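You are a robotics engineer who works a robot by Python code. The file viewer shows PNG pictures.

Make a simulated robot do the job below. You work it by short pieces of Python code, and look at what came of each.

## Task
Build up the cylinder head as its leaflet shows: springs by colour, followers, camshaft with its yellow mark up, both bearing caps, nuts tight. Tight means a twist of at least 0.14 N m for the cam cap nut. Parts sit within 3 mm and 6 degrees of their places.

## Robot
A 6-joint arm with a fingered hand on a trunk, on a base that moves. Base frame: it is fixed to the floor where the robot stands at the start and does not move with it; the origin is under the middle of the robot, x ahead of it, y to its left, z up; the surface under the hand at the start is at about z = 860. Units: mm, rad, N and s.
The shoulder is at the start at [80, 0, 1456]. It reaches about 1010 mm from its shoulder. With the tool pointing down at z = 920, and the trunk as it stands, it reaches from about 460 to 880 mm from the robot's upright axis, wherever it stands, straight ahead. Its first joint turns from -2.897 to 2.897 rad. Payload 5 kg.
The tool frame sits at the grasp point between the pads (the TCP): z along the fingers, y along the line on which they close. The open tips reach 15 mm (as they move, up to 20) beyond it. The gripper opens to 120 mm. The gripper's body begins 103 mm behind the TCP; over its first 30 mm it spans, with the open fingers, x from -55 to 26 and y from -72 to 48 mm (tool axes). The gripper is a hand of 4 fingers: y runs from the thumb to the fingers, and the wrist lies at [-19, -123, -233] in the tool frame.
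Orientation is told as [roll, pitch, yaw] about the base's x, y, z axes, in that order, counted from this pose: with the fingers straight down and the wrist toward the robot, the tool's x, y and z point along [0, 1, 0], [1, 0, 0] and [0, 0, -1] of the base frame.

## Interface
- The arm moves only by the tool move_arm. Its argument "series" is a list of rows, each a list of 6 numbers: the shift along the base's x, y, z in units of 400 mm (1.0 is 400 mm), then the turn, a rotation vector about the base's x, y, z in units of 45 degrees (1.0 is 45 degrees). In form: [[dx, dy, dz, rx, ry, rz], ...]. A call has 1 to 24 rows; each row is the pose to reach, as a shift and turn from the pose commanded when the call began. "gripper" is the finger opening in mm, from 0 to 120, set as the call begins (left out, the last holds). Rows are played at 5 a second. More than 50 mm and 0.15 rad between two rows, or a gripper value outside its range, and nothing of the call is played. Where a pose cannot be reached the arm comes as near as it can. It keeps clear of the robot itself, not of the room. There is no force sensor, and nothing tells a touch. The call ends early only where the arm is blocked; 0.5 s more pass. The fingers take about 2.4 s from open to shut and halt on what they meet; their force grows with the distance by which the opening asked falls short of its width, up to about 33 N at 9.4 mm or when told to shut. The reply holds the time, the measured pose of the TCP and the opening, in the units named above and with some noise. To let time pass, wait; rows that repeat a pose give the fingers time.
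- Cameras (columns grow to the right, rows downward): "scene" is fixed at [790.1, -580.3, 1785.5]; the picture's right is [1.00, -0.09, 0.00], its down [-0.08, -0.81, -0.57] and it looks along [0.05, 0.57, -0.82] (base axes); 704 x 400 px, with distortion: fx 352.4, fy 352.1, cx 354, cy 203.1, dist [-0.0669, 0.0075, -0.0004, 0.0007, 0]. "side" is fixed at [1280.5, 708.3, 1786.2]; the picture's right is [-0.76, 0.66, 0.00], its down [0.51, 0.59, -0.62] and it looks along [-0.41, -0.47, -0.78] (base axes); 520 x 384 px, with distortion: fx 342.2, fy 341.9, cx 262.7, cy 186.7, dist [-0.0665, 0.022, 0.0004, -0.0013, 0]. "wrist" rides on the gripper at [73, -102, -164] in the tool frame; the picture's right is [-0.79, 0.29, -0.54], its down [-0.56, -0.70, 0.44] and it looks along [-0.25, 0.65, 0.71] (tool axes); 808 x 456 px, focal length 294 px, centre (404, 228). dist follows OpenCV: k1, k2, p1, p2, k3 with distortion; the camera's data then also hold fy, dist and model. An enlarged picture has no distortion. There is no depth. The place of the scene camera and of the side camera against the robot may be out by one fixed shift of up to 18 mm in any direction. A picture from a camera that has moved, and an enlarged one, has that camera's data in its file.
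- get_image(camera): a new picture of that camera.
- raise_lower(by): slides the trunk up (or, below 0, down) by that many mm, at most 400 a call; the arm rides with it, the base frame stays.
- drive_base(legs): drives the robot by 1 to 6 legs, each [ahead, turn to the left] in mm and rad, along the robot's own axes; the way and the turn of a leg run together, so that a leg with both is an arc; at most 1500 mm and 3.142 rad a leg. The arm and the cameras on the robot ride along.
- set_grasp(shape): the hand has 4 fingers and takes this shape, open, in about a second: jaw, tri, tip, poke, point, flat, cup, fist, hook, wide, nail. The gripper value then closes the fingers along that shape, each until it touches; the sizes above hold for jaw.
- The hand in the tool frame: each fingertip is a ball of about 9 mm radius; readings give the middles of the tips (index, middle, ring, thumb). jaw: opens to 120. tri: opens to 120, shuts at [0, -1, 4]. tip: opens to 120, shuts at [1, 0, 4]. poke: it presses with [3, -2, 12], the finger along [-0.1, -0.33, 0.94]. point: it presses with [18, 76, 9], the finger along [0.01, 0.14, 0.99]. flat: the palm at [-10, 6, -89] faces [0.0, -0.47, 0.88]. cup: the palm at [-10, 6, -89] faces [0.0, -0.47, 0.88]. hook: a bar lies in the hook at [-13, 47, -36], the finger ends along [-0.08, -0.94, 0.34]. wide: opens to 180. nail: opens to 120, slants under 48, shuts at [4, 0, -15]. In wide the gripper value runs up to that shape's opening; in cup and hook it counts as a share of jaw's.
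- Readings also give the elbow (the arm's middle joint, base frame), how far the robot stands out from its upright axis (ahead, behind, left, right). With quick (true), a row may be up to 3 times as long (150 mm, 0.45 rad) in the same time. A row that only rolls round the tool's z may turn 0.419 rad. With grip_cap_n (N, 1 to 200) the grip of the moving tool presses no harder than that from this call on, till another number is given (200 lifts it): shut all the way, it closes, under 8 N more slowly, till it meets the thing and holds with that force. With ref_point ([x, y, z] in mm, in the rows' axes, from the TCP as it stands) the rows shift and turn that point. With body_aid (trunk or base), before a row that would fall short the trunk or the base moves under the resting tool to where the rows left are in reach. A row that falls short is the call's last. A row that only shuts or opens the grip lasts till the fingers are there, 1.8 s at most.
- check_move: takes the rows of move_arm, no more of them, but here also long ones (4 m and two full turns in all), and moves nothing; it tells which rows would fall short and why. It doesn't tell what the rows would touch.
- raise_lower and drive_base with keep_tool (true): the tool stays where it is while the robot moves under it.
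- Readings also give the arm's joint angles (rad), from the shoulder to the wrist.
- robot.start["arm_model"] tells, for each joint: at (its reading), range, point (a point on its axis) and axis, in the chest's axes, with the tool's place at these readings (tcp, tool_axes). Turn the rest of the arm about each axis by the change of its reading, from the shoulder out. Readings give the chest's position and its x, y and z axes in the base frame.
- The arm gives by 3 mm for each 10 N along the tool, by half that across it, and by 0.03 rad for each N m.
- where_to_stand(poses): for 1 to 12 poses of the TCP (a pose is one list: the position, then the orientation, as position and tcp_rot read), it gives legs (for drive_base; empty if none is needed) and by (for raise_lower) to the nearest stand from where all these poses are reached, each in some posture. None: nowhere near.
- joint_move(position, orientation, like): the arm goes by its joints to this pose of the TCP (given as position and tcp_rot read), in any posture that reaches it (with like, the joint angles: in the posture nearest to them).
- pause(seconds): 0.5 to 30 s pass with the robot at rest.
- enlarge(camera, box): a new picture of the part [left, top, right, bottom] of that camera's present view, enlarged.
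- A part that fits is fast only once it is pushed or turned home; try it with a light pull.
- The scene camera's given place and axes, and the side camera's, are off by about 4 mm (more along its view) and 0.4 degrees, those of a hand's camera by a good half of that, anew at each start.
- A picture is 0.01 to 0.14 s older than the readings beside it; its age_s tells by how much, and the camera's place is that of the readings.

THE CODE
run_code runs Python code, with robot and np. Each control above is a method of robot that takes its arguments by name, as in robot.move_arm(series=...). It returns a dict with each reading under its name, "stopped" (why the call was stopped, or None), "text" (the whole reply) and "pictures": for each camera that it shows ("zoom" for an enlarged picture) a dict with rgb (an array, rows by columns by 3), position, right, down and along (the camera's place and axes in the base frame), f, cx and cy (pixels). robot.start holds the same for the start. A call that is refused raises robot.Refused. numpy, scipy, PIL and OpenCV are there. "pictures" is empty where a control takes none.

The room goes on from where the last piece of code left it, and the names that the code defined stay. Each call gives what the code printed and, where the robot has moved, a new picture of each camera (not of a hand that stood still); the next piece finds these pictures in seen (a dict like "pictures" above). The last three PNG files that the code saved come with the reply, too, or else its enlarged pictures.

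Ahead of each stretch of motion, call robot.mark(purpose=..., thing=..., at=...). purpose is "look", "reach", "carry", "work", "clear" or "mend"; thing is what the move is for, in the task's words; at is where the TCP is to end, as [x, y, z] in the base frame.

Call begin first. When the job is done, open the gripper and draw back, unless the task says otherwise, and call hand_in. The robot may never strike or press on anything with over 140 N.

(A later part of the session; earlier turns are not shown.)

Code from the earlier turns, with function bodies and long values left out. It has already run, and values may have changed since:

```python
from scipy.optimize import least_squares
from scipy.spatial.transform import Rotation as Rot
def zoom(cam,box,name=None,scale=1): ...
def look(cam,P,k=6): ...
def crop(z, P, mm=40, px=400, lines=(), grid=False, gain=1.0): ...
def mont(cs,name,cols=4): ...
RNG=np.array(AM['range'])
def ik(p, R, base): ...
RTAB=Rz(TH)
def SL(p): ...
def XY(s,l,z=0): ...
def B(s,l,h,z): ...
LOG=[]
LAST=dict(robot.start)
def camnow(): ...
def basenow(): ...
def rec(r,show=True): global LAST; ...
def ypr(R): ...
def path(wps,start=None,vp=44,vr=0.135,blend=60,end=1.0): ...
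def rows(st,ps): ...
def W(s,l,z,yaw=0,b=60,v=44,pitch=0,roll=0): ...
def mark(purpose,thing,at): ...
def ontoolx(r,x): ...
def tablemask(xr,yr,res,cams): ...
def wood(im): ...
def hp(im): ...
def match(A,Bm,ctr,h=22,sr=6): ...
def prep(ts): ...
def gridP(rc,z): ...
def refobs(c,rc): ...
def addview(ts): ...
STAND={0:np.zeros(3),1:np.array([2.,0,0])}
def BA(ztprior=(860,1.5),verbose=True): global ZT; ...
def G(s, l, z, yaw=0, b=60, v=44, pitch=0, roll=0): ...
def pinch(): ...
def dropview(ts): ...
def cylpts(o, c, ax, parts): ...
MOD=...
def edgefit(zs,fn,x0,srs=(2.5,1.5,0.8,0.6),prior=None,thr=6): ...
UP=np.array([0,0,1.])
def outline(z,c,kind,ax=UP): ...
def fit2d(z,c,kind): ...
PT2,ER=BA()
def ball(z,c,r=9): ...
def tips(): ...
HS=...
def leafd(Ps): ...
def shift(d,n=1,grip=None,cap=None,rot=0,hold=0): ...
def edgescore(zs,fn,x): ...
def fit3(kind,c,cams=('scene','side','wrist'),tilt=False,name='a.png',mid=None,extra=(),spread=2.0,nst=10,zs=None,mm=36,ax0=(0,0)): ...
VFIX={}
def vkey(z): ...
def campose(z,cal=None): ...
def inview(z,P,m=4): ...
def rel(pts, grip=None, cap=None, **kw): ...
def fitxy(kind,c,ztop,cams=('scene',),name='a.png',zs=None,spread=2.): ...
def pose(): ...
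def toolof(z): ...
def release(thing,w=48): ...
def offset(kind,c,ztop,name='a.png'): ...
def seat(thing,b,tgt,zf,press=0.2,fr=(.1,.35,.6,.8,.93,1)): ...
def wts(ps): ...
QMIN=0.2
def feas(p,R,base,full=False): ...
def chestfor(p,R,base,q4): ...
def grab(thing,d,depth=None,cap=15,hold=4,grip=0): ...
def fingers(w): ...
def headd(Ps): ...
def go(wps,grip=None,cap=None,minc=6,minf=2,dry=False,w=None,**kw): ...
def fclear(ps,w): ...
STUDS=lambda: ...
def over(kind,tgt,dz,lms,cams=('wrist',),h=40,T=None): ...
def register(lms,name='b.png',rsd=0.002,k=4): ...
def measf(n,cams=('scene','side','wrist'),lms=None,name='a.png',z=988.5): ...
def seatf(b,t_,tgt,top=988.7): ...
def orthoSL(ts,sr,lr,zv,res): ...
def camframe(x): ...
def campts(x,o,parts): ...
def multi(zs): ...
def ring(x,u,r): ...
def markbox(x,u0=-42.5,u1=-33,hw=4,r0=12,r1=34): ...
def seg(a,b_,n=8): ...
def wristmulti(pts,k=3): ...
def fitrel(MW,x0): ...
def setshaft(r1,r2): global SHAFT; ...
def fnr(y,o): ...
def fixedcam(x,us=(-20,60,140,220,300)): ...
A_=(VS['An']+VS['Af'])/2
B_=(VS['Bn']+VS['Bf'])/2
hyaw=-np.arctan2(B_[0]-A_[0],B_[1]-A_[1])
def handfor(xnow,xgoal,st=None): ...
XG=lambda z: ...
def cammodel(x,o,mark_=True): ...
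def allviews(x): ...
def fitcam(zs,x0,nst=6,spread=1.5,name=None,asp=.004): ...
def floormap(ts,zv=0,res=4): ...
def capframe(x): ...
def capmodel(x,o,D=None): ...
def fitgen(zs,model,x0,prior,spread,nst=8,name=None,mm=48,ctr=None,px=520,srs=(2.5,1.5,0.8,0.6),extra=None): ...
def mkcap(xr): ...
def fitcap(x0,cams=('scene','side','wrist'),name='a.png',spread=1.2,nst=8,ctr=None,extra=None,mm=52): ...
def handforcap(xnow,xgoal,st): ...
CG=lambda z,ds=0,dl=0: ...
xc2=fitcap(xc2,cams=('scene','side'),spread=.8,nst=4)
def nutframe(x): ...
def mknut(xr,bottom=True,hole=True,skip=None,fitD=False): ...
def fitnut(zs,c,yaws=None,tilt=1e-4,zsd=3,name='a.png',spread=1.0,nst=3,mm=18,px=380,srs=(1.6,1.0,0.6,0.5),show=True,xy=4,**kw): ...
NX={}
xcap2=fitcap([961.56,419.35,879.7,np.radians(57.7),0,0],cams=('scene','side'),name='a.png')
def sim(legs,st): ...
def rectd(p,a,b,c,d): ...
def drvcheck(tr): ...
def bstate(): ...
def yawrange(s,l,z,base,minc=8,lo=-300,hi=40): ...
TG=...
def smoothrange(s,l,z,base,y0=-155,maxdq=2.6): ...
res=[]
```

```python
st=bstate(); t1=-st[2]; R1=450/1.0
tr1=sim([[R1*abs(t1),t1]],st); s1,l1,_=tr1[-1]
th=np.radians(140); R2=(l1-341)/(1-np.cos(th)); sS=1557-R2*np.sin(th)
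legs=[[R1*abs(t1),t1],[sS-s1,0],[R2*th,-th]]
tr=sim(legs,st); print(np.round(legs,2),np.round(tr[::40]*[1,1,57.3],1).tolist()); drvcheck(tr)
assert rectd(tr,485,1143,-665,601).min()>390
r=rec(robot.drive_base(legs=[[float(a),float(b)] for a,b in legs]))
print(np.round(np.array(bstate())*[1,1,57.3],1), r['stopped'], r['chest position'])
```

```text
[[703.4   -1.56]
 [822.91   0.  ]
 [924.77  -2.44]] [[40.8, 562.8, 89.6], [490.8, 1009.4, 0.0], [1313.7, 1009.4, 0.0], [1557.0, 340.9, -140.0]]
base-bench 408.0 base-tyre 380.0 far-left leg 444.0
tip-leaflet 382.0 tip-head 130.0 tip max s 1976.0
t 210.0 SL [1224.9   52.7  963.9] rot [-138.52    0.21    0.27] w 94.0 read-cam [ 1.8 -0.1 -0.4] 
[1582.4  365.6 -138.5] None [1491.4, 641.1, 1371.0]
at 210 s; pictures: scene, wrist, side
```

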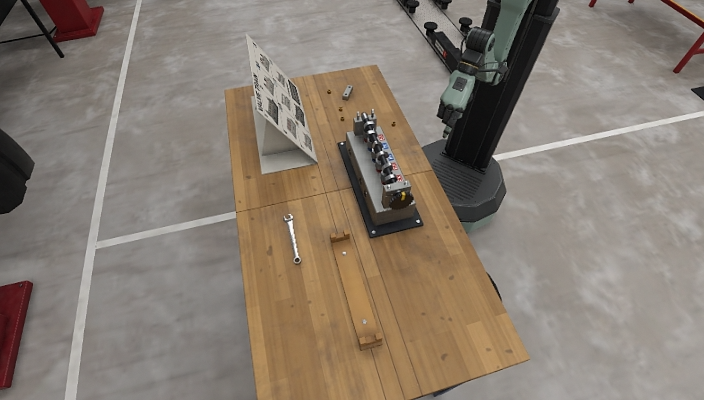

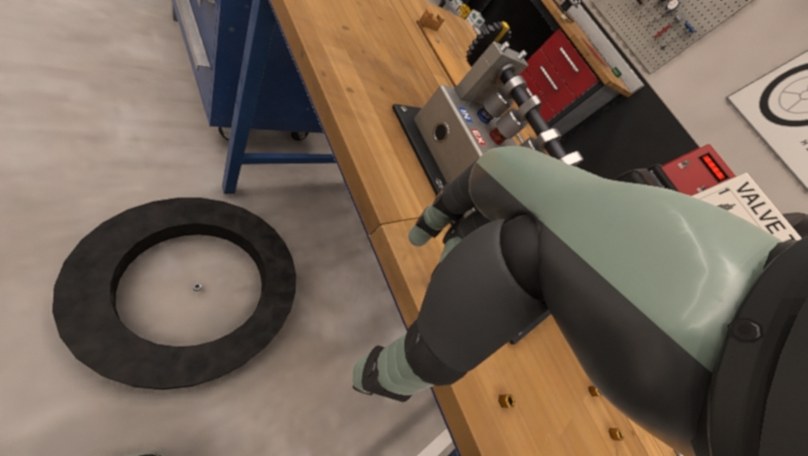

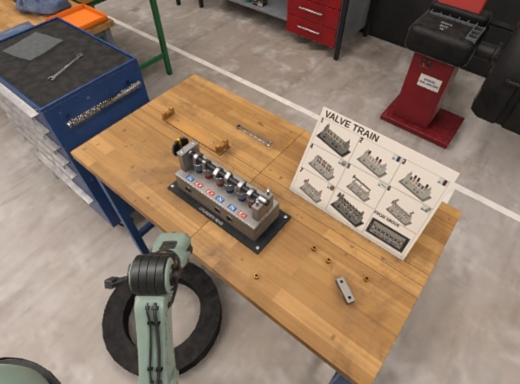

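```python
bn=basenow()
for ahead in (0,35,60):
  for cz in (1400,1430,1460,1490):
    base=(bn[0]+ahead*np.cos(bn[2]),bn[1]+ahead*np.sin(bn[2]),bn[2],cz); rg={n:smoothrange(*TG[n],base,-155) for n in ['An','Af','Bn','Bf']}
    ok=[feas(*G(*TG[n],y)[:2],base) is not None for n,y in [('cap',-122.3),('n1',-164.7),('n2',-139.9),('n3',-167.9),('n4',-175.3)]]
    print(ahead,cz,rg,ok)
print(HS)
```

```text
0 1400 {'An': [-205, -90], 'Af': [-220, -75], 'Bn': [-230, -80], 'Bf': [-220, -95]} [True, True, True, True, True]
0 1430 {'An': [-205, -95], 'Af': [-220, -75], 'Bn': [-240, -70], 'Bf': [-225, -85]} [True, True, True, True, True]
0 1460 {'An': [-200, -100], 'Af': [-215, -80], 'Bn': [-245, -45], 'Bf': [-235, -75]} [True, True, True, True, True]
0 1490 {'An': [-195, -105], 'Af': [-210, -85], 'Bn': [-255, -50], 'Bf': [-240, -70]} [True, True, True, True, True]
35 1400 {'An': [-225, -75], 'Af': [-240, -55], 'Bn': [-225, -95], 'Bf': [-210, -105]} [True, True, True, True, True]
35 1430 {'An': [-220, -80], 'Af': [-235, -60], 'Bn': [-230, -85], 'Bf': [-220, -95]} [True, True, True, True, True]
35 1460 {'An': [-220, -80], 'Af': [-230, -65], 'Bn': [-240, -75], 'Bf': [-230, -85]} [True, True, True, True, True]
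35 1490 {'An': [-215, -85], 'Af': [-230, -65], 'Bn': [-245, -65], 'Bf': [-235, -80]} [True, True, True, True, True]
60 1400 {'An': [-235, -65], 'Af': [-225, -45], 'Bn': [-220, -100], 'Bf': [-205, -115]} [True, True, True, True, True]
60 1430 {'An': [-235, -65], 'Af': [-250, -45], 'Bn': [-230, -90], 'Bf': [-220, -100]} [True, True, True, True, True]
60 1460 {'An': [-230, -70], 'Af': [-245, -50], 'Bn': [-235, -85], 'Bf': [-225, -95]} [True, True, True, True, True]
60 1490 {'An': [-225, -75], 'Af': [-240, -55], 'Bn': [-245, -75], 'Bf': [-235, -85]} [True, True, True, True, True]
[[ -19.  -123.  -233.    48. ]
 [ -19.   -93.  -193.    45. ]
 [ -19.   -63.  -153.    40. ]
 [ -15.   -30.  -120.    42. ]
 [ -15.     5.   -98.    40. ]
 [ -15.    25.   -80.    32. ]
 [  75.5 -108.5 -171.    22. ]
 [  45.   -98.  -168.    18. ]]
at 210 s; pictures: none, as the robot has not moved
```

```python
def LMnut(x,**kw):
    m=mknut(x,**kw); return (XY(*x[:3])-[0,0,6],lambda o:m(x,o),16)
def LMcap(x):
    m=mkcap(x); return (XY(*x[:3])-[0,0,10],lambda o:m(x,o),48)
def LMstud(n,short=False):
    c=PT2[n]; parts=MOD['stud'] if not short else [('c',3.3,-.3,'far'),('s',4,-2,-8)]
    return (c-[0,0,15 if not short else 4],lambda o:cylpts(o,c,UP,parts),26 if not short else 16)
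FIX0=np.zeros(3)
def register2(lms,name='b.png',rsd=0.002,tsd=1.5,spread=2.,store=True,thr=7):
    base=camnow(); key=vkey(base); VFIX.pop(key,None); ob=[]; cs=[]
    for c,fn0,mm in lms:
        if not inview(base,np.array([c,c-[0,0,5]]),10).all(): continue
        o,_=campose(base); dist=np.linalg.norm(c-o)
        z=look('wrist',c,min(6,max(2,456/(294*mm*2.6/dist)))); a=(c-o)/dist; r=np.cross(a,UP); r/=np.linalg.norm(r); d=np.cross(a,r)
        P0,T0_=fn0(o); fn=lambda x,o:(P0+x[0]*r+x[1]*d,T0_); cand=[]
        for x0 in [(0,0)]+[(spread*k*np.cos(t),spread*k*np.sin(t)) for k in (1,2) for t in np.arange(6)*np.pi/3+k*.5]:
            x,e,n=edgefit([z],fn,x0); cand.append((edgescore([z],fn,x),tuple(x)))
        sc,x=max(cand); p=c+x[0]*r+x[1]*d; P,T=fn(x,o); cs.append(crop(z,p,mm,300,[np.array([p_-t*.2,p_+t*.2]) for p_,t in zip(P,T)],gain=1.2))
        print('  lm',np.round(SL(c)),'off',np.round(x,2),'sc %.1f'%sc,'dist',round(dist))
        if sc>thr: ob.append((c,(p-o)/np.linalg.norm(p-o)))
    o,_=campose(base)
    def res(f):
        Q=Rot.from_rotvec(f[3:]).as_matrix()
        return np.concatenate([np.cross(c-o-f[:3],Q@d)/0.2 for c,d in ob]+[(f[:3]-RTAB@FIX0)/tsd,f[3:]/rsd])
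    s=least_squares(res,np.zeros(6),loss='soft_l1',f_scale=2,x_scale=[1,1,1,.001,.001,.001])
    if store: VFIX[key]=s.x
    print('view fix SL',np.round(SL(s.x[:3]),2),'deg',np.round(np.degrees(SL(s.x[3:])),2),'res',np.round(np.linalg.norm(s.fun[:-6].reshape(-1,3),axis=1)*.2,2))
    if name and cs: mont(cs,name,5)
    return s.x
STAND[2]=np.zeros(3); CUR=2
print(xc2)
f=register2([LMnut(NX['n1']),LMnut(NX['n2']),LMnut(NX['n4']),LMcap(xc2)],name='a.png',tsd=5,rsd=.005,spread=3,store=False)
```

```text
[ 938.99474765 -188.82565353 1024.74211812   -0.00581351    0.00243797   -0.0051679 ]
  lm [903. 279. 866.] off [ 0.96 -0.4 ] sc 17.0 dist 561
  lm [910. 334. 866.] off [1.2  0.14] sc 26.5 dist 579
  lm [1080.  201.  866.] off [ 0.5  -0.71] sc 26.8 dist 401
  lm [ 939. -189. 1015.] off [2.49 0.37] sc 24.5 dist 497
view fix SL [ 1.8  -0.21  0.02] deg [-0.01  0.08  0.17] res [0.29 0.32 0.05 0.03]
at 210 s; pictures: a.png
```

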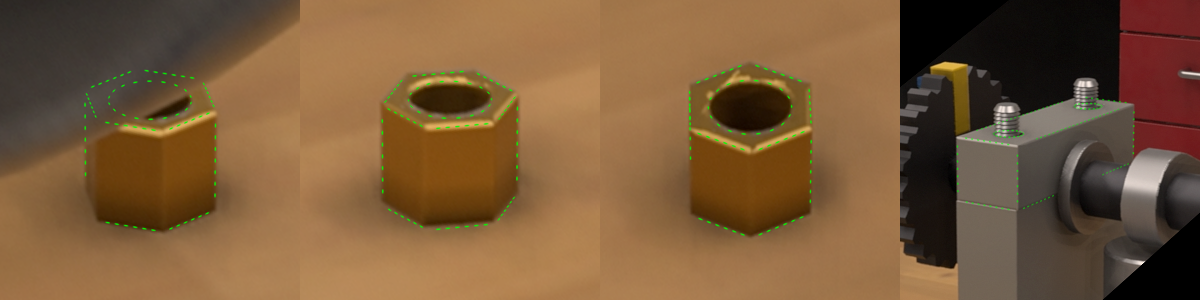

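```python
STAND[2]=np.zeros(3)
for cz in (1470,1500,1530):
    base=(bn[0],bn[1],bn[2],cz); print(cz,{n:smoothrange(*TG[n],base,-155) for n in ['Bn','Bf']})
    for n,y in [('cap',-122.3),('n1',-164.7),('n1',-104.7),('n2',-139.9),('n3',-167.9),('n4',-175.3),('n4',-115.3),('Bn',-60),('Bn',-90),('Bn',-150),('Bn',-210),('Bn',-240),('Bf',-70),('Bf',-90),('Bf',-150),('Bf',-210),('Bf',-245)]:
        f=feas(*G(*TG[n],y)[:2],base,True); print('   ',n,y,None if f is None else (np.round(f[1][[0,1,3,4,5,6]],2),int(f[2]),int(f[3])))
```

```text
1470 {'Bn': [-250, -50], 'Bf': [-235, -75]}
    cap -122.3 (array([ 1.13,  0.46,  1.19,  0.64, -1.54, -1.4 ]), 159, 188)
    n1 -164.7 (array([ 0.76,  0.32,  1.39,  0.2 , -1.1 , -0.34]), 104, 145)
    n1 -104.7 (array([ 0.87,  0.65,  0.85,  0.65, -1.45, -1.53]), 111, 195)
    n2 -139.9 (array([ 0.94,  0.42,  1.24,  0.52, -1.27, -0.97]), 109, 181)
    n3 -167.9 (array([ 1.06,  0.43,  1.23,  0.36, -1.11, -0.62]), 94, 182)
    n4 -175.3 (array([ 0.48, -0.11,  1.93, -0.11, -1.18,  0.18]), 265, 196)
    n4 -115.3 (array([ 0.74,  0.07,  1.73,  0.58, -1.51, -1.1 ]), 268, 178)
    Bn -60 (array([ 0.57,  0.94,  0.77,  0.64, -1.91, -1.78]), 203, 174)
    Bn -90 (array([ 0.6 ,  0.73,  1.19,  0.66, -1.77, -1.26]), 204, 164)
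    Bn -150 (array([ 0.49,  0.47,  1.66,  0.17, -1.51, -0.24]), 191, 171)
    Bn -210 (array([ 0.26,  0.52,  1.57, -0.53, -1.68,  0.81]), 205, 174)
    Bn -240 (array([ 0.21,  0.66,  1.32, -0.69, -1.89,  1.31]), 218, 165)
    Bf -70 (array([ 0.57,  0.71,  1.22,  0.7 , -1.98, -1.5 ]), 248, 159)
    Bf -90 (array([ 0.59,  0.6 ,  1.42,  0.67, -1.85, -1.18]), 247, 166)
    Bf -150 (array([ 0.46,  0.37,  1.83,  0.16, -1.57, -0.21]), 233, 191)
    Bf -210 (array([ 0.22,  0.43,  1.73, -0.55, -1.76,  0.81]), 247, 196)
    Bf -245 None
1500 {'Bn': [-260, -55], 'Bf': [-245, -65]}
    cap -122.3 (array([ 1.13,  0.47,  1.09,  0.64, -1.46, -1.45]), 159, 199)
    n1 -164.7 (array([ 0.76,  0.32,  1.3 ,  0.21, -1.01, -0.36]), 104, 145)
    n1 -104.7 (array([ 0.87,  0.68,  0.7 ,  0.66, -1.35, -1.6 ]), 111, 195)
    n2 -139.9 (array([ 0.94,  0.43,  1.14,  0.54, -1.19, -1.02]), 109, 195)
    n3 -167.9 (array([ 1.06,  0.44,  1.13,  0.38, -1.02, -0.66]), 94, 195)
    n4 -175.3 (array([ 0.48, -0.12,  1.84, -0.11, -1.09,  0.19]), 265, 196)
    n4 -115.3 (array([ 0.74,  0.07,  1.64,  0.59, -1.44, -1.14]), 268, 178)
    Bn -60 (array([ 0.57,  0.94,  0.68,  0.62, -1.83, -1.84]), 203, 187)
    Bn -90 (array([ 0.6 ,  0.71,  1.14,  0.65, -1.71, -1.3 ]), 204, 173)
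    Bn -150 (array([ 0.49,  0.44,  1.62,  0.17, -1.43, -0.25]), 191, 176)
    Bn -210 (array([ 0.26,  0.49,  1.52, -0.53, -1.62,  0.85]), 205, 180)
    Bn -240 (array([ 0.21,  0.64,  1.27, -0.67, -1.83,  1.35]), 218, 171)
    Bf -70 (array([ 0.57,  0.69,  1.17,  0.68, -1.92, -1.55]), 248, 168)
    Bf -90 (array([ 0.59,  0.58,  1.38,  0.66, -1.79, -1.23]), 247, 174)
    Bf -150 (array([ 0.46,  0.33,  1.78,  0.16, -1.49, -0.22]), 233, 195)
    Bf -210 (array([ 0.22,  0.39,  1.69, -0.55, -1.69,  0.85]), 247, 200)
    Bf -245 (array([ 0.17,  0.56,  1.41, -0.7 , -1.96,  1.41]), 263, 182)
1530 {'Bn': [-285, -60], 'Bf': [-250, -45]}
    cap -122.3 (array([ 1.13,  0.49,  0.97,  0.65, -1.38, -1.52]), 159, 199)
    n1 -164.7 (array([ 0.76,  0.33,  1.2 ,  0.23, -0.92, -0.38]), 104, 145)
    n1 -104.7 (array([ 0.87,  0.76,  0.45,  0.69, -1.22, -1.71]), 111, 195)
    n2 -139.9 (array([ 0.94,  0.44,  1.03,  0.56, -1.11, -1.08]), 109, 195)
    n3 -167.9 (array([ 1.06,  0.45,  1.01,  0.4 , -0.93, -0.7 ]), 94, 195)
    n4 -175.3 (array([ 0.48, -0.12,  1.76, -0.12, -1.  ,  0.2 ]), 265, 196)
    n4 -115.3 (array([ 0.74,  0.07,  1.55,  0.59, -1.36, -1.19]), 268, 178)
    Bn -60 (array([ 0.57,  0.96,  0.55,  0.61, -1.74, -1.9 ]), 203, 193)
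    Bn -90 (array([ 0.6 ,  0.7 ,  1.07,  0.64, -1.65, -1.35]), 204, 182)
    Bn -150 (array([ 0.49,  0.41,  1.56,  0.17, -1.35, -0.27]), 191, 181)
    Bn -210 (array([ 0.26,  0.47,  1.47, -0.53, -1.55,  0.89]), 205, 184)
    Bn -240 (array([ 0.21,  0.62,  1.21, -0.66, -1.77,  1.4 ]), 218, 176)
    Bf -70 (array([ 0.57,  0.68,  1.1 ,  0.66, -1.86, -1.6 ]), 248, 177)
    Bf -90 (array([ 0.59,  0.56,  1.32,  0.65, -1.73, -1.27]), 247, 181)
    Bf -150 (array([ 0.46,  0.31,  1.73,  0.16, -1.41, -0.24]), 233, 198)
    Bf -210 (array([ 0.22,  0.37,  1.64, -0.54, -1.62,  0.89]), 247, 202)
    Bf -245 (array([ 0.17,  0.54,  1.36, -0.68, -1.9 ,  1.46]), 263, 186)
at 210 s; pictures: none, as the robot has not moved
```

```python
mark('reach','bearing cap',XY(961.5,419.4,877))
rec(robot.raise_lower(by=145.))
cy=np.degrees(xcap2[3])-180
wps=[G(xcap2[0]+8,xcap2[1]-8,935,cy,b=60),G(xcap2[0],xcap2[1],875.0,cy,v=22)]
go(wps,dry=True)
go(wps,grip=94)
print(LAST['chest position'],LAST['fingertips'])
```

```text
t 212.4 SL [1225.2   50.9 1107.4] rot [-138.46    0.01    0.19] w 94.0 read-cam [2.4 1.9 0.1] 
15 rows clear [357, 354, 337, 317, 301, 292, 284, 270, 257, 241, 213, 195, 180, 167, 160] max dq [0.15 0.08 0.   0.17 0.1  0.06 0.14]
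fingers clear [220, 194, 163, 134, 112, 97, 97, 113, 137, 164, 192, 177, 163, 150, 144]
15 rows clear [357, 354, 337, 317, 301, 292, 284, 270, 257, 241, 213, 195, 180, 167, 160] max dq [0.15 0.08 0.   0.17 0.1  0.06 0.14]
fingers clear [220, 194, 163, 134, 112, 97, 97, 113, 137, 164, 192, 177, 163, 150, 144]
t 215.9 SL [963.1 418.3 879.8] rot [-122.4    -0.09    0.25] w 95.7 read-cam [ 0.8  2.  -0.6] 
pinch [964.38 419.32 875.85]
[1492.7, 642.6, 1517.6] [[-0.1, 55.9, 5.4], [-11.6, -5.0, -54.1], [-33.5, -8.0, -65.7], [0.0, -56.8, 3.5]]
at 216 s; pictures: scene, wrist, side
```

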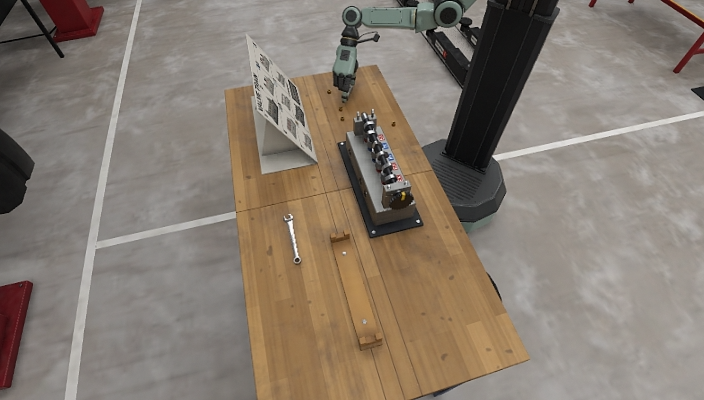

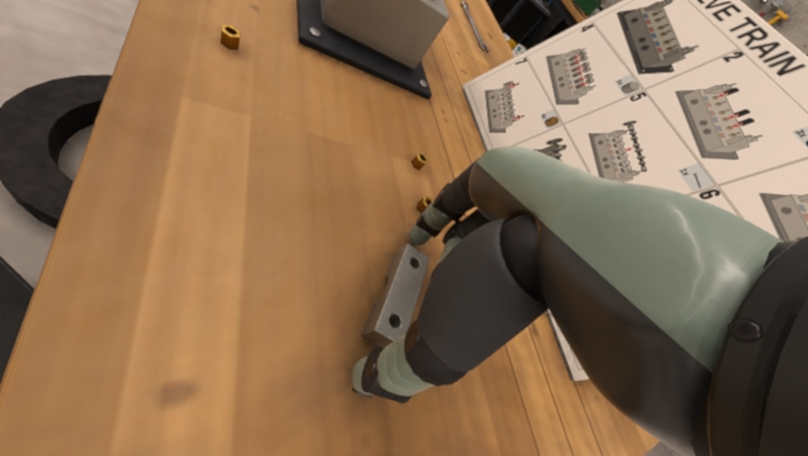

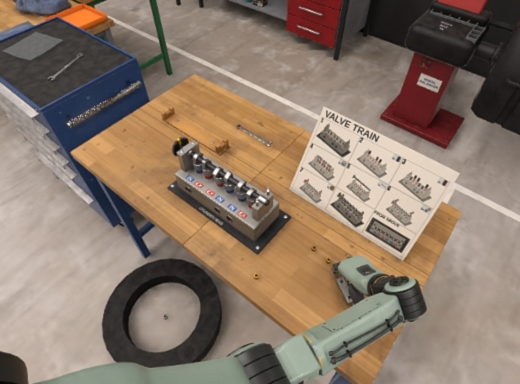

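```python
f=register2([LMnut(NX['n1']),LMnut(NX['n4']),LMcap(xcap2)],name='a.png',tsd=2.5,rsd=.003)
print('pinch',pinch(),'cap-pinch',np.round(xcap2[:3]-pinch(),2),ypr(pose()[1]))
z=zoom('wrist',[455,50,615,140],'b.png')
```

```text
lm [903. 279. 866.] off [ 1.38 -0.84] sc 24.9 dist 313
  lm [1080.  201.  866.] off [ 2.71 -0.59] sc 25.5 dist 320
  lm [961. 419. 870.] off [-0.23 -1.58] sc 21.1 dist 216
view fix SL [2.18 1.25 0.4 ] deg [0.03 0.07 0.17] res [0.13 0.05 0.09]
pinch [966.48968332 420.33194587 876.35791034] cap-pinch [-5.01 -0.96  3.21] [-122.23287906   -0.10406612    0.17811466]
at 216 s; pictures: a.png, b.png
```

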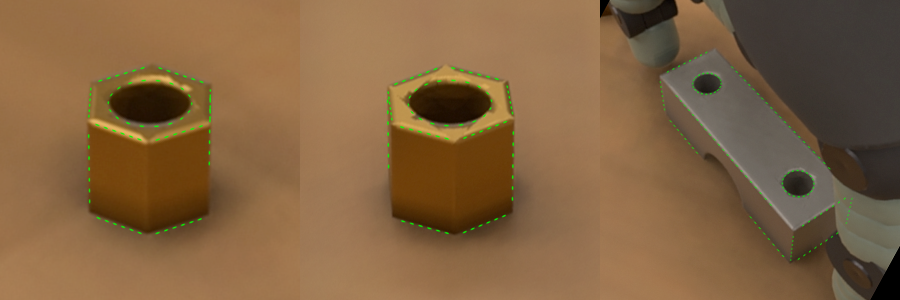

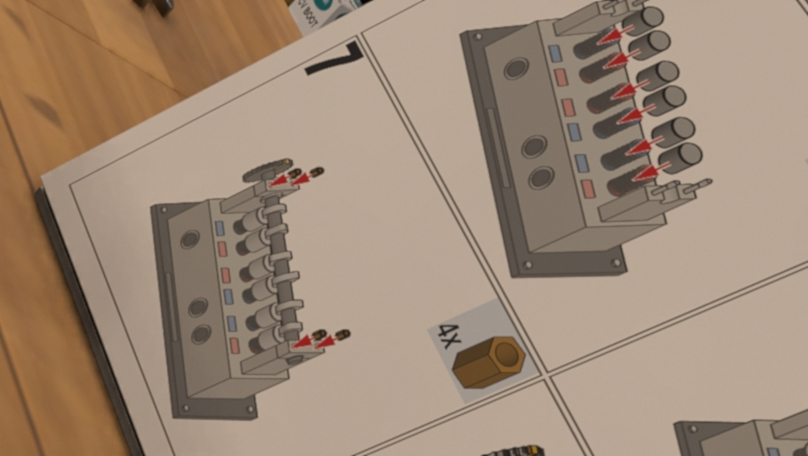

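```python
d=xcap2[:3]-pinch(); d[2]-=6.5
mark('reach','bearing cap',pose()[0]+RTAB@d)
r=rel([tuple(d)]*4,grip=0,cap=18)
f=register2([LMnut(NX['n1']),LMnut(NX['n4'])],name=None,tsd=2.5,rsd=.003)
xh=fitcap(xcap2,cams=('wrist',),name='a.png')
print('cap-pinch',np.round(xh[:3]-pinch(),2),ypr(pose()[1]))
```

```text
t 217.1 SL [958.  417.4 877.3] rot [-122.25   -0.14    0.2 ] w 71.6 read-cam [-0.3  1.5 -1.9] 
pinch [959.21 418.4  873.3 ] [-0.1, 43.3, 4.0] [0.2, -45.7, 4.3]
  lm [903. 279. 866.] off [ 0.88 -1.67] sc 24.6 dist 308
  lm [1080.  201.  866.] off [ 1.79 -1.45] sc 26.2 dist 318
view fix SL [ 1.5   0.58 -0.97] deg [0.05 0.03 0.08] res [0.03 0.04]
[960.89 418.29 879.58] deg [58.07 -0.01 -0.01] res 0.38 [20.8 20.8 20.8 20.8]
cap-pinch [ 0.22 -0.69  7.23] [-122.17543809   -0.11086582    0.14058578]
at 217 s; pictures: scene, wrist, side, a.png
```

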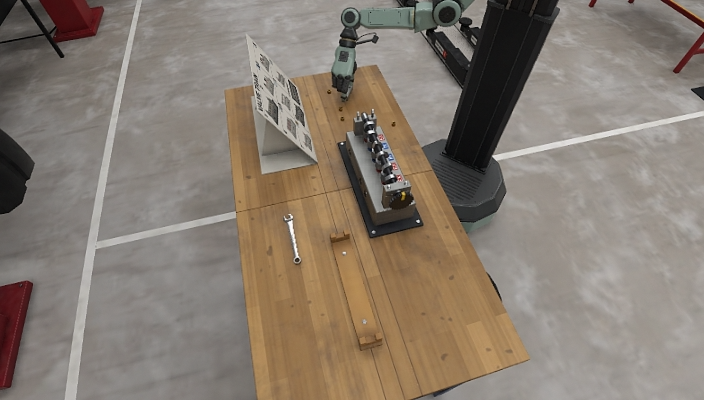

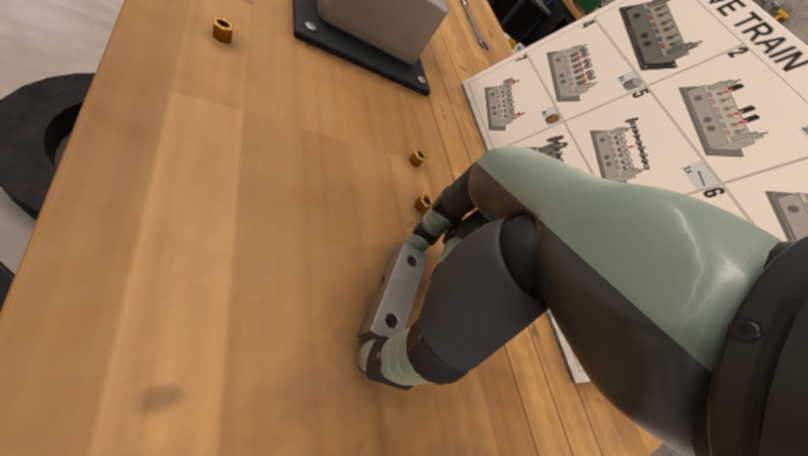

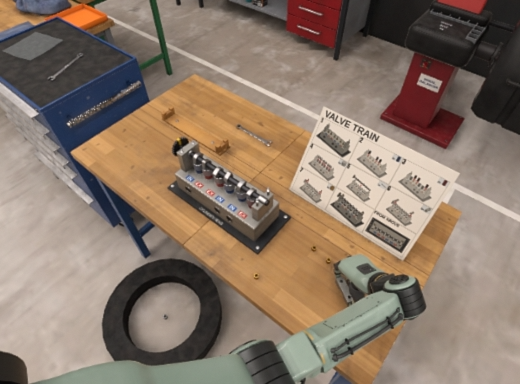

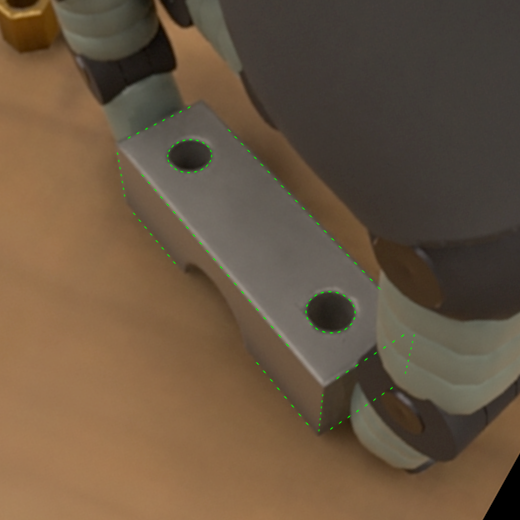

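```python
print(B_,A_,hyaw)
st=pose(); CGB=lambda z,ds=0,dl=0:[B_[0]+ds,B_[1]+dl,z,hyaw,0,0]
def HW(x,b=60,v=44): return (*handforcap(xh,x,st),b,v)
wps=[HW([xh[0],xh[1]-3,925,xh[3],0,0],b=35),HW([945,215,1082,np.radians(12),0,0],b=70),HW(CGB(1082),b=14),HW(CGB(1062),v=14)]
_,ps=path(wps); print([np.round(SL(p)).tolist() for p,R in ps])
mark('carry','bearing cap',wps[-1][0])
go(wps,w=72)
```

```text
[ 938.52556983  110.50500587 1034.49688136] [ 938.67352843 -189.69461897 1034.63513019] 0.0004928673222065061
[[959.0, 417.0, 889.0], [959.0, 410.0, 918.0], [957.0, 386.0, 945.0], [955.0, 354.0, 970.0], [952.0, 322.0, 995.0], [950.0, 291.0, 1020.0], [947.0, 259.0, 1044.0], [945.0, 227.0, 1063.0], [942.0, 190.0, 1076.0], [940.0, 149.0, 1079.0], [938.0, 120.0, 1078.0], [938.0, 112.0, 1069.0], [938.0, 112.0, 1059.0]]
13 rows clear [164, 177, 187, 196, 205, 214, 224, 232, 233, 224, 221, 214, 208] max dq [0.1  0.06 0.   0.17 0.13 0.07 0.22]
fingers clear [147, 160, 170, 176, 155, 134, 115, 95, 70, 44, 34, 25, 17]
t 220.2 SL [ 933.5  111.5 1061. ] rot [179.72  -0.06  -0.04] w 64.4 read-cam [2.5 2.2 0.1] 
pinch [ 934.95  111.01 1056.97]
at 220 s; pictures: scene, wrist, side
```

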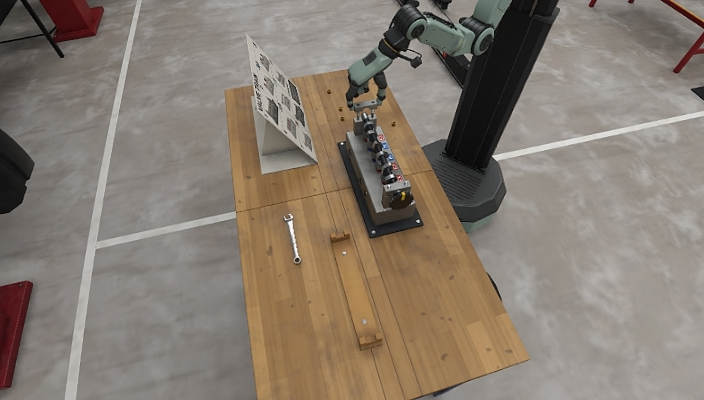

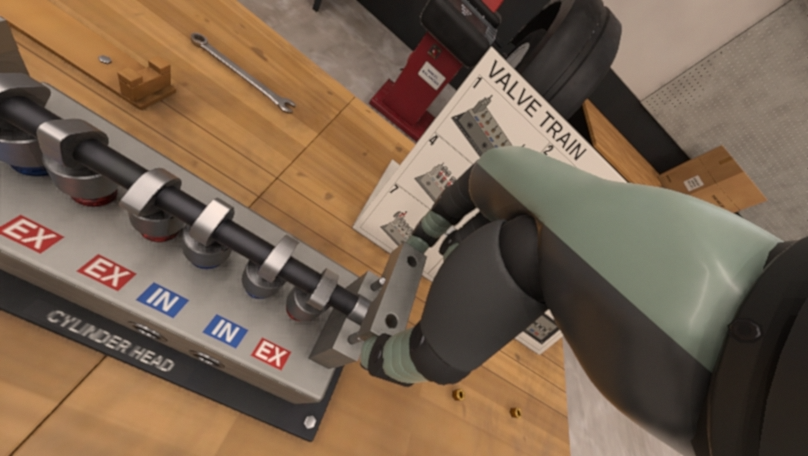

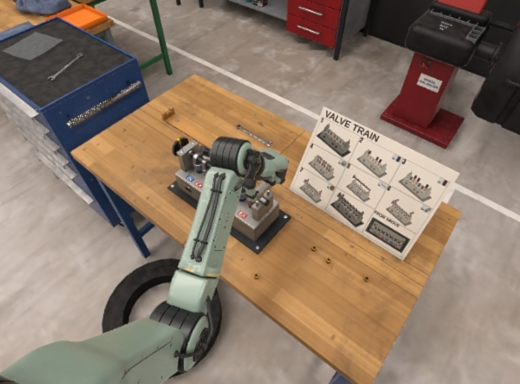

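```python
print(LAST['fingertips'])
f=register2([LMstud('Bn'),LMstud('Bf'),LMnut(NX['n1']),LMnut(NX['n2'])],name='b.png',tsd=2.5,rsd=.003)
xh2=fitcap([936.5,111,1063.5,0,0,0],name='a.png',spread=2,nst=12,mm=62)
print('cap-pinch',np.round(xh2[:3]-pinch(),2),ypr(pose()[1]))
```

```text
[[-0.1, 40.0, 4.4], [-11.1, -3.1, -70.1], [-33.0, -6.0, -77.6], [-0.3, -44.3, 3.5]]
  lm [ 915.  110. 1020.] off [-1.05 -2.65] sc 12.6 dist 250
  lm [ 963.  111. 1019.] off [-1.72 -2.43] sc 14.2 dist 230
  lm [903. 279. 866.] off [0.76 5.96] sc 5.6 dist 452
  lm [910. 334. 866.] off [-2.32 -0.6 ] sc 26.2 dist 482
view fix SL [ 3.15 -1.02 -0.77] deg [0.18 0.02 0.08] res [0.06 0.03 0.06]
[ 937.7   109.9  1064.24] deg [ 0.13 -0.14  0.28] res 0.82 [64.6 64.5 64.5 64.5]
cap-pinch [-0.23 -0.48  7.77] [179.80087411  -0.08841476  -0.22447336]
at 220 s; pictures: b.png, a.png
```

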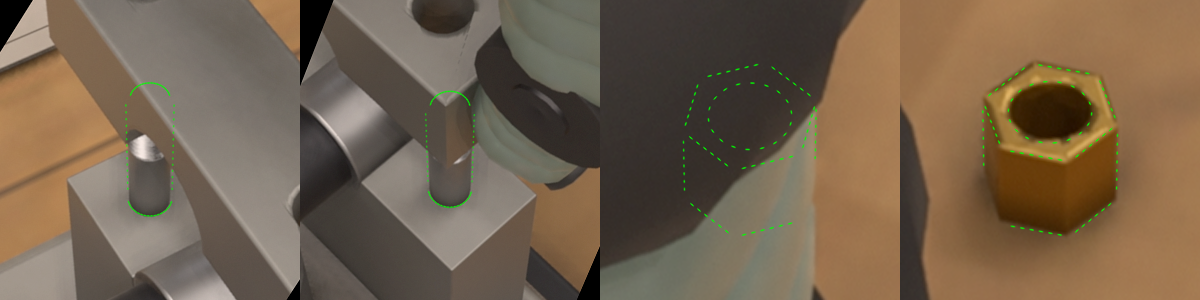

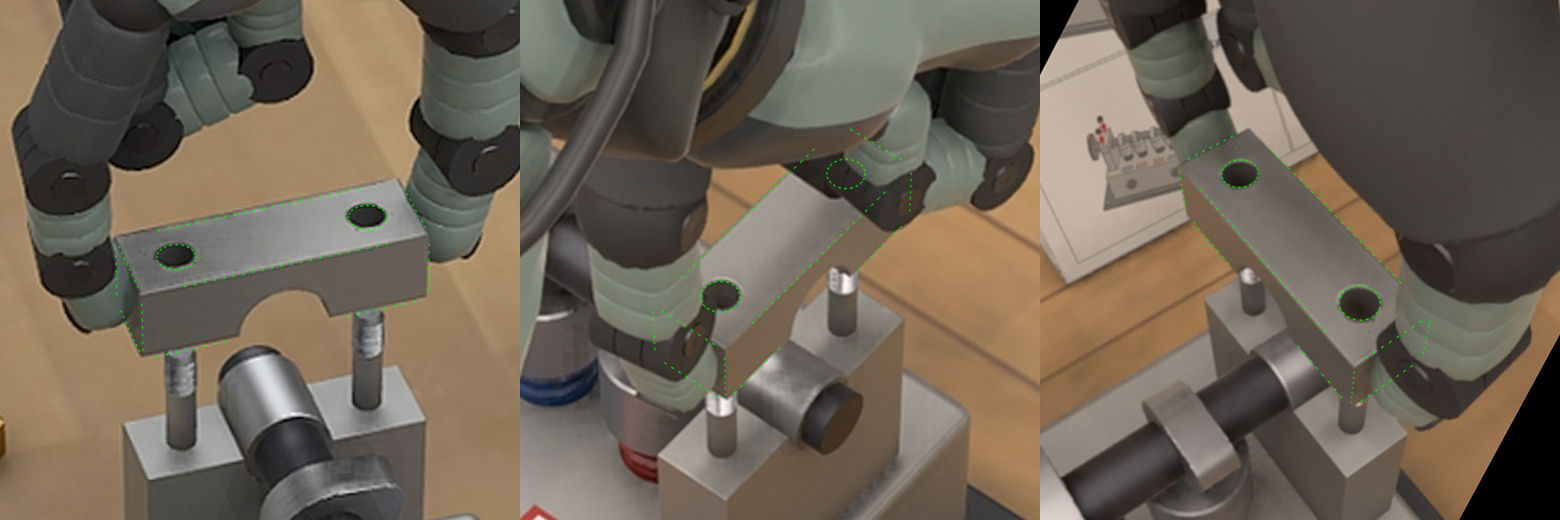

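```python
d=np.array([B_[0]-xh2[0],B_[1]+0.2-xh2[1]]); print(d)
mark('carry','bearing cap',pose()[0]+RTAB@np.array([d[0],d[1],1025-xh2[2]]))
r=rel([(d[0],d[1],-4),(d[0],d[1],-8),(d[0],d[1],-12),(d[0],d[1],-17)])
xh3=fitcap([B_[0],B_[1],xh2[2]-17,0,0,0],cams=('scene','side'),name='a.png',spread=1.2,nst=8,mm=62)
```

```text
[0.82832765 0.80605566]
t 221.3 SL [ 935.6  114.4 1042.1] rot [179.75   0.09  -0.02] w 64.4 read-cam [ 1.7 -1.1 -1.4] 
pinch [ 937.12  113.91 1038.07] [-0.1, 40.0, 4.4] [-0.3, -44.3, 3.5]
[ 939.21  111.38 1045.63] deg [-0.19 -0.17 -0.05] res 0.52 [41.2 41.2 41.2 41.2]
at 221 s; pictures: scene, wrist, side, a.png
```

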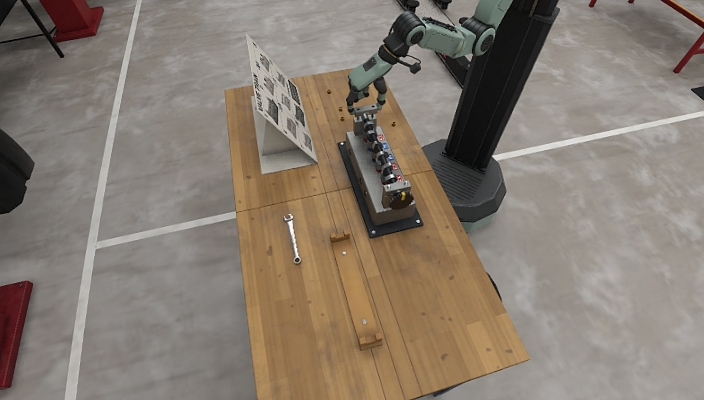

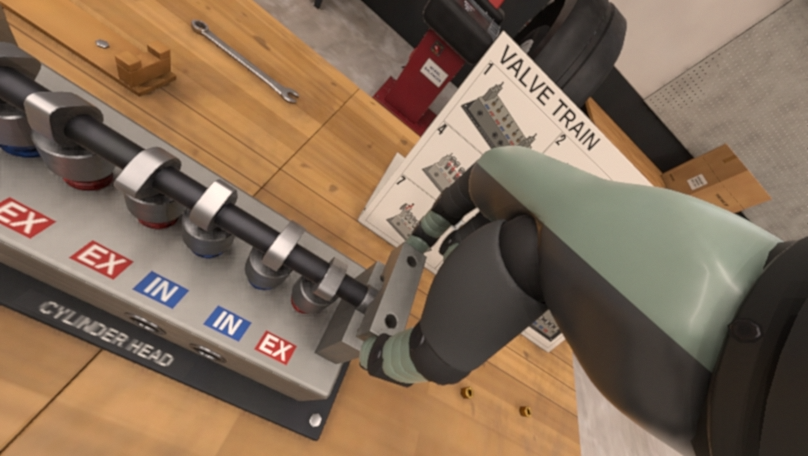

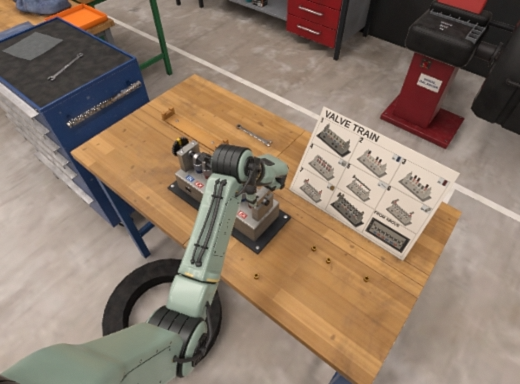

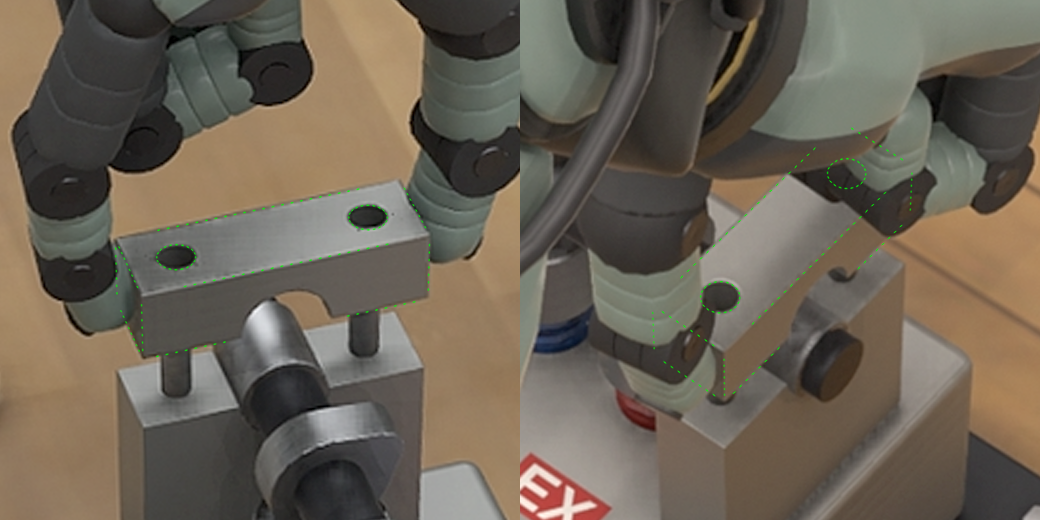

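```python
r=rel([(-.5,-.8,-5),(-.5,-.8,-11),(-.5,-.8,-17),(-.5,-.8,-21)])
xh4=fitcap([B_[0],B_[1],1025,0,0,0],cams=('scene','side'),name='a.png',spread=1.2,nst=8,mm=62)
```

```text
t 222.3 SL [ 934.2  112.2 1020.9] rot [179.67   0.05  -0.13] w 64.0 read-cam [ 2.2  1.6 -0.4] 
pinch [ 935.7   111.67 1016.88] [-0.1, 40.0, 4.4] [-0.3, -44.3, 3.5]
[ 938.27  111.3  1024.9 ] deg [-0.48 -0.19  0.94] res 0.71 [38.2 38.1 38.1 38.1]
at 222 s; pictures: scene, wrist, side, a.png
```

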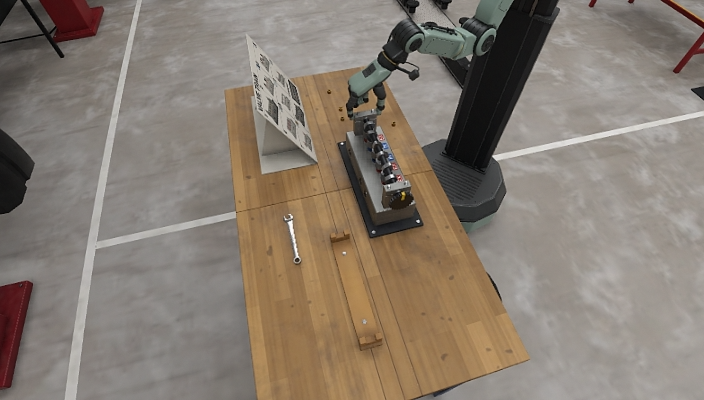

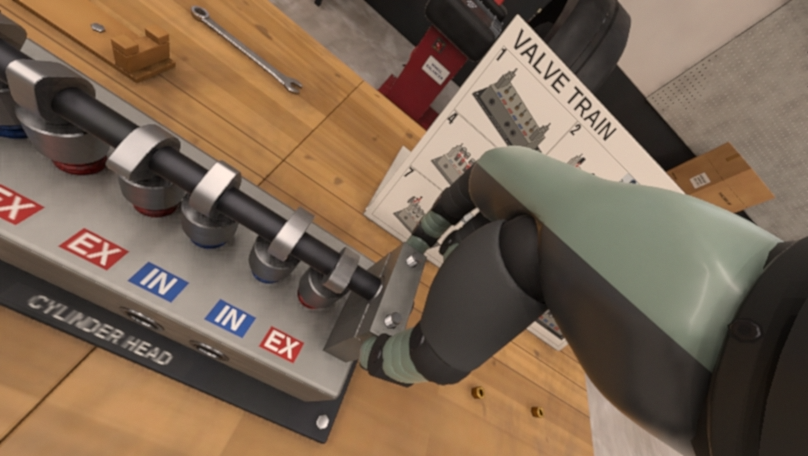

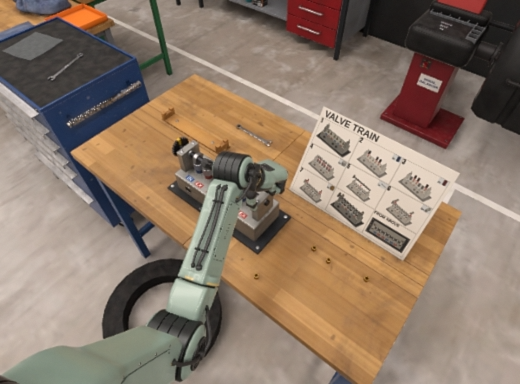

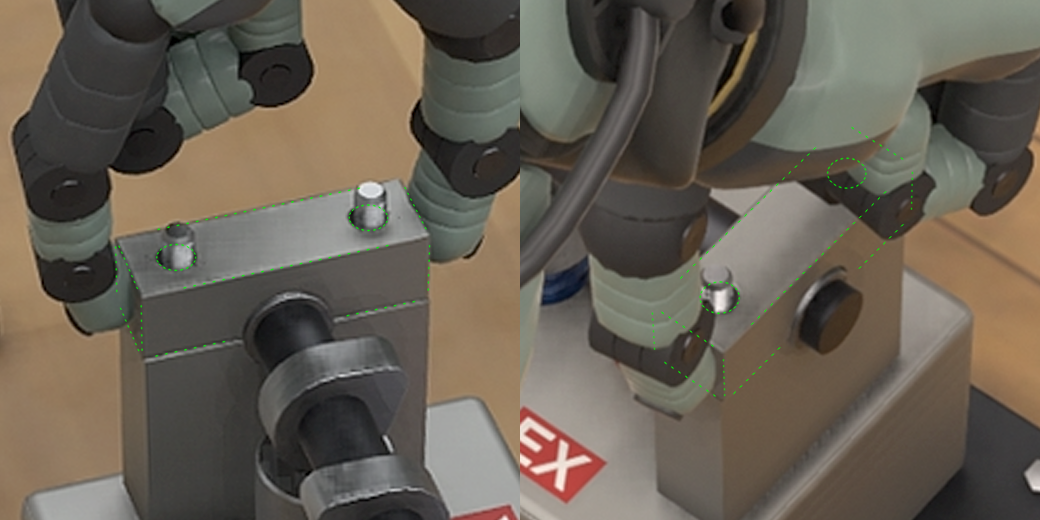

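```python
f=register2([LMcap(xh4),LMnut(NX['n1']),LMnut(NX['n2'])],name=None,tsd=2.5,rsd=.003)
p,R=pose(); ft=np.array(LAST['fingertips'])
def circ(z,c,r):
    o,_=campose(z); a=(c-o)/np.linalg.norm(c-o); u=np.cross(a,UP); u/=np.linalg.norm(u); v=np.cross(a,u); t=np.linspace(0,2*np.pi,50)[:,None]; return c+r*(np.cos(t)*u+np.sin(t)*v)
cs=[]
for k in (0,3):
    c=p+R@ft[k]; print(np.round(SL(c),1))
    for cam in ('scene','side','wrist'):
        z=look(cam,c,6 if cam!='wrist' else 4); cs.append(crop(z,c+[0,0,6],28,480,[circ(z,c,9)],gain=1.4))
mont(cs,'a.png',3)
seenw=None
for e in LOG:
    r_=e['r']; w=r_['gripper_width']
    if seenw is None or abs(w-seenw)>1.2: print(r_['time'],r_['shape'],w,r_['fingertips'][0],r_['fingertips'][3],round(r_['fingertips'][0][1]-r_['fingertips'][3][1],1))
    seenw=w
```

```text
lm [ 938.  111. 1015.] off [-1.89 -1.22] sc 19.2 dist 210
  lm [903. 279. 866.] off [ 1.03 -0.68] sc 1.3 dist 421
  lm [910. 334. 866.] off [-1.83 -0.16] sc 26.6 dist 453
view fix SL [ 1.86  0.94 -1.01] deg [0.05 0.02 0.05] res [0.04 0.03]
[ 896.   113.5 1015.5]
[ 980.3  113.3 1016.5]
0.9 tip 116.3 [0.4, 64.3, 4.4] [0.8, -70.3, 2.4] 134.6
4.7 tip 47.1 [0.7, 32.1, 4.8] [0.9, -34.7, 3.3] 66.8
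9.2 tip 19.3 [2.4, 16.2, 5.4] [-0.2, -25.0, 4.4] 41.2
14.4 tip 49.0 [0.0, 32.8, 4.9] [0.5, -35.7, 3.4] 68.5
19.7 tip 23.3 [1.2, 20.2, 5.1] [0.1, -22.1, 3.4] 42.3
23.4 tip 19.7 [1.0, 17.7, 5.2] [0.2, -21.3, 3.1] 39.0
25.0 tip 21.6 [1.0, 17.7, 5.2] [0.1, -21.3, 3.4] 39.0
26.8 tip 46.6 [-0.4, 32.5, 4.5] [0.2, -33.7, 3.2] 66.2
33.0 tip 19.2 [2.3, 16.3, 5.1] [0.7, -22.8, 2.2] 39.1
35.2 tip 17.5 [2.2, 15.3, 4.6] [0.1, -21.8, 3.7] 37.1
42.3 tip 47.3 [-0.4, 32.7, 5.5] [0.2, -35.2, 2.0] 67.9
49.8 tip 19.9 [1.7, 15.8, 4.8] [-1.0, -22.9, 2.5] 38.7
51.0 tip 17.4 [1.9, 15.0, 5.1] [-1.0, -22.9, 2.5] 37.9
56.7 tip 48.6 [-0.7, 31.6, 4.3] [-0.3, -33.7, 3.4] 65.3
61.0 tip 23.4 [0.8, 21.7, 5.3] [-0.3, -19.9, 3.8] 41.6
66.9 tip 49.8 [-0.3, 32.2, 6.0] [0.6, -34.0, 2.7] 66.2
72.9 tip 21.7 [1.5, 16.8, 3.8] [0.3, -21.1, 3.1] 37.9
77.1 tip 19.8 [1.3, 18.0, 4.7] [1.0, -19.7, 2.5] 37.7
78.9 tip 53.5 [-0.8, 36.5, 5.5] [1.0, -36.9, 2.9] 73.4
83.1 tip 27.5 [1.6, 22.4, 5.0] [-0.1, -25.9, 3.3] 48.3
89.1 tip 55.3 [-0.2, 36.1, 4.1] [0.5, -37.8, 2.5] 73.9
93.8 tip 29.2 [0.7, 23.5, 5.1] [0.2, -25.4, 4.4] 48.9
97.0 tip 26.7 [2.1, 22.9, 4.9] [0.2, -23.7, 2.8] 46.6
100.0 tip 54.4 [0.5, 36.6, 3.7] [0.2, -37.1, 3.3] 73.7
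107.0 tip 29.0 [0.6, 22.3, 4.6] [0.3, -23.3, 2.9] 45.6
114.0 tip 53.6 [-0.4, 35.5, 5.0] [-1.0, -36.6, 3.2] 72.1
119.2 tip 27.7 [1.0, 20.7, 5.2] [0.4, -26.3, 3.3] 47.0
126.2 tip 54.4 [0.5, 36.4, 4.6] [0.4, -37.3, 3.5] 73.7
132.0 tip 27.8 [1.6, 20.2, 5.3] [0.1, -25.0, 3.1] 45.2
138.5 tip 54.1 [0.7, 35.4, 4.6] [0.0, -37.6, 3.1] 73.0
143.0 tip 26.9 [1.1, 23.8, 4.8] [0.2, -25.6, 4.6] 49.4
146.1 tip 28.4 [2.4, 21.4, 4.7] [1.7, -23.2, 2.4] 44.6
149.3 tip 50.0 [0.4, 34.5, 4.6] [-0.2, -35.4, 3.9] 69.9
153.8 tri 114.9 [10.3, 68.6, 3.5] [0.1, -69.5, 2.6] 138.1
155.3 tri 53.6 [11.1, 34.1, 5.0] [-0.1, -39.7, 3.3] 73.8
157.0 tri 11.0 [11.4, 13.6, 6.3] [0.1, -18.3, 4.1] 31.9
159.1 tri 9.7 [11.8, 12.5, 4.4] [0.0, -16.1, 3.4] 28.6
168.4 tri 53.9 [10.3, 36.0, 5.2] [-0.2, -36.3, 3.0] 72.3
169.3 tip 109.8 [0.4, 64.4, 4.1] [0.4, -68.6, 2.0] 133.0
173.5 tip 95.1 [-0.4, 56.8, 5.1] [-0.1, -56.7, 4.2] 113.5
174.9 tip 69.4 [0.1, 44.2, 4.7] [0.2, -44.9, 4.2] 89.1
178.2 tip 64.6 [0.4, 42.2, 4.9] [-0.2, -42.9, 3.8] 85.1
181.7 tip 93.9 [-0.1, 55.1, 5.5] [-0.1, -56.2, 4.0] 111.3
215.9 tip 95.7 [-0.1, 55.9, 5.4] [0.0, -56.8, 3.5] 112.7
217.1 tip 71.6 [-0.1, 43.3, 4.0] [0.2, -45.7, 4.3] 89.0
220.2 tip 64.4 [-0.1, 40.0, 4.4] [-0.3, -44.3, 3.5] 84.3
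at 222 s; pictures: a.png
```

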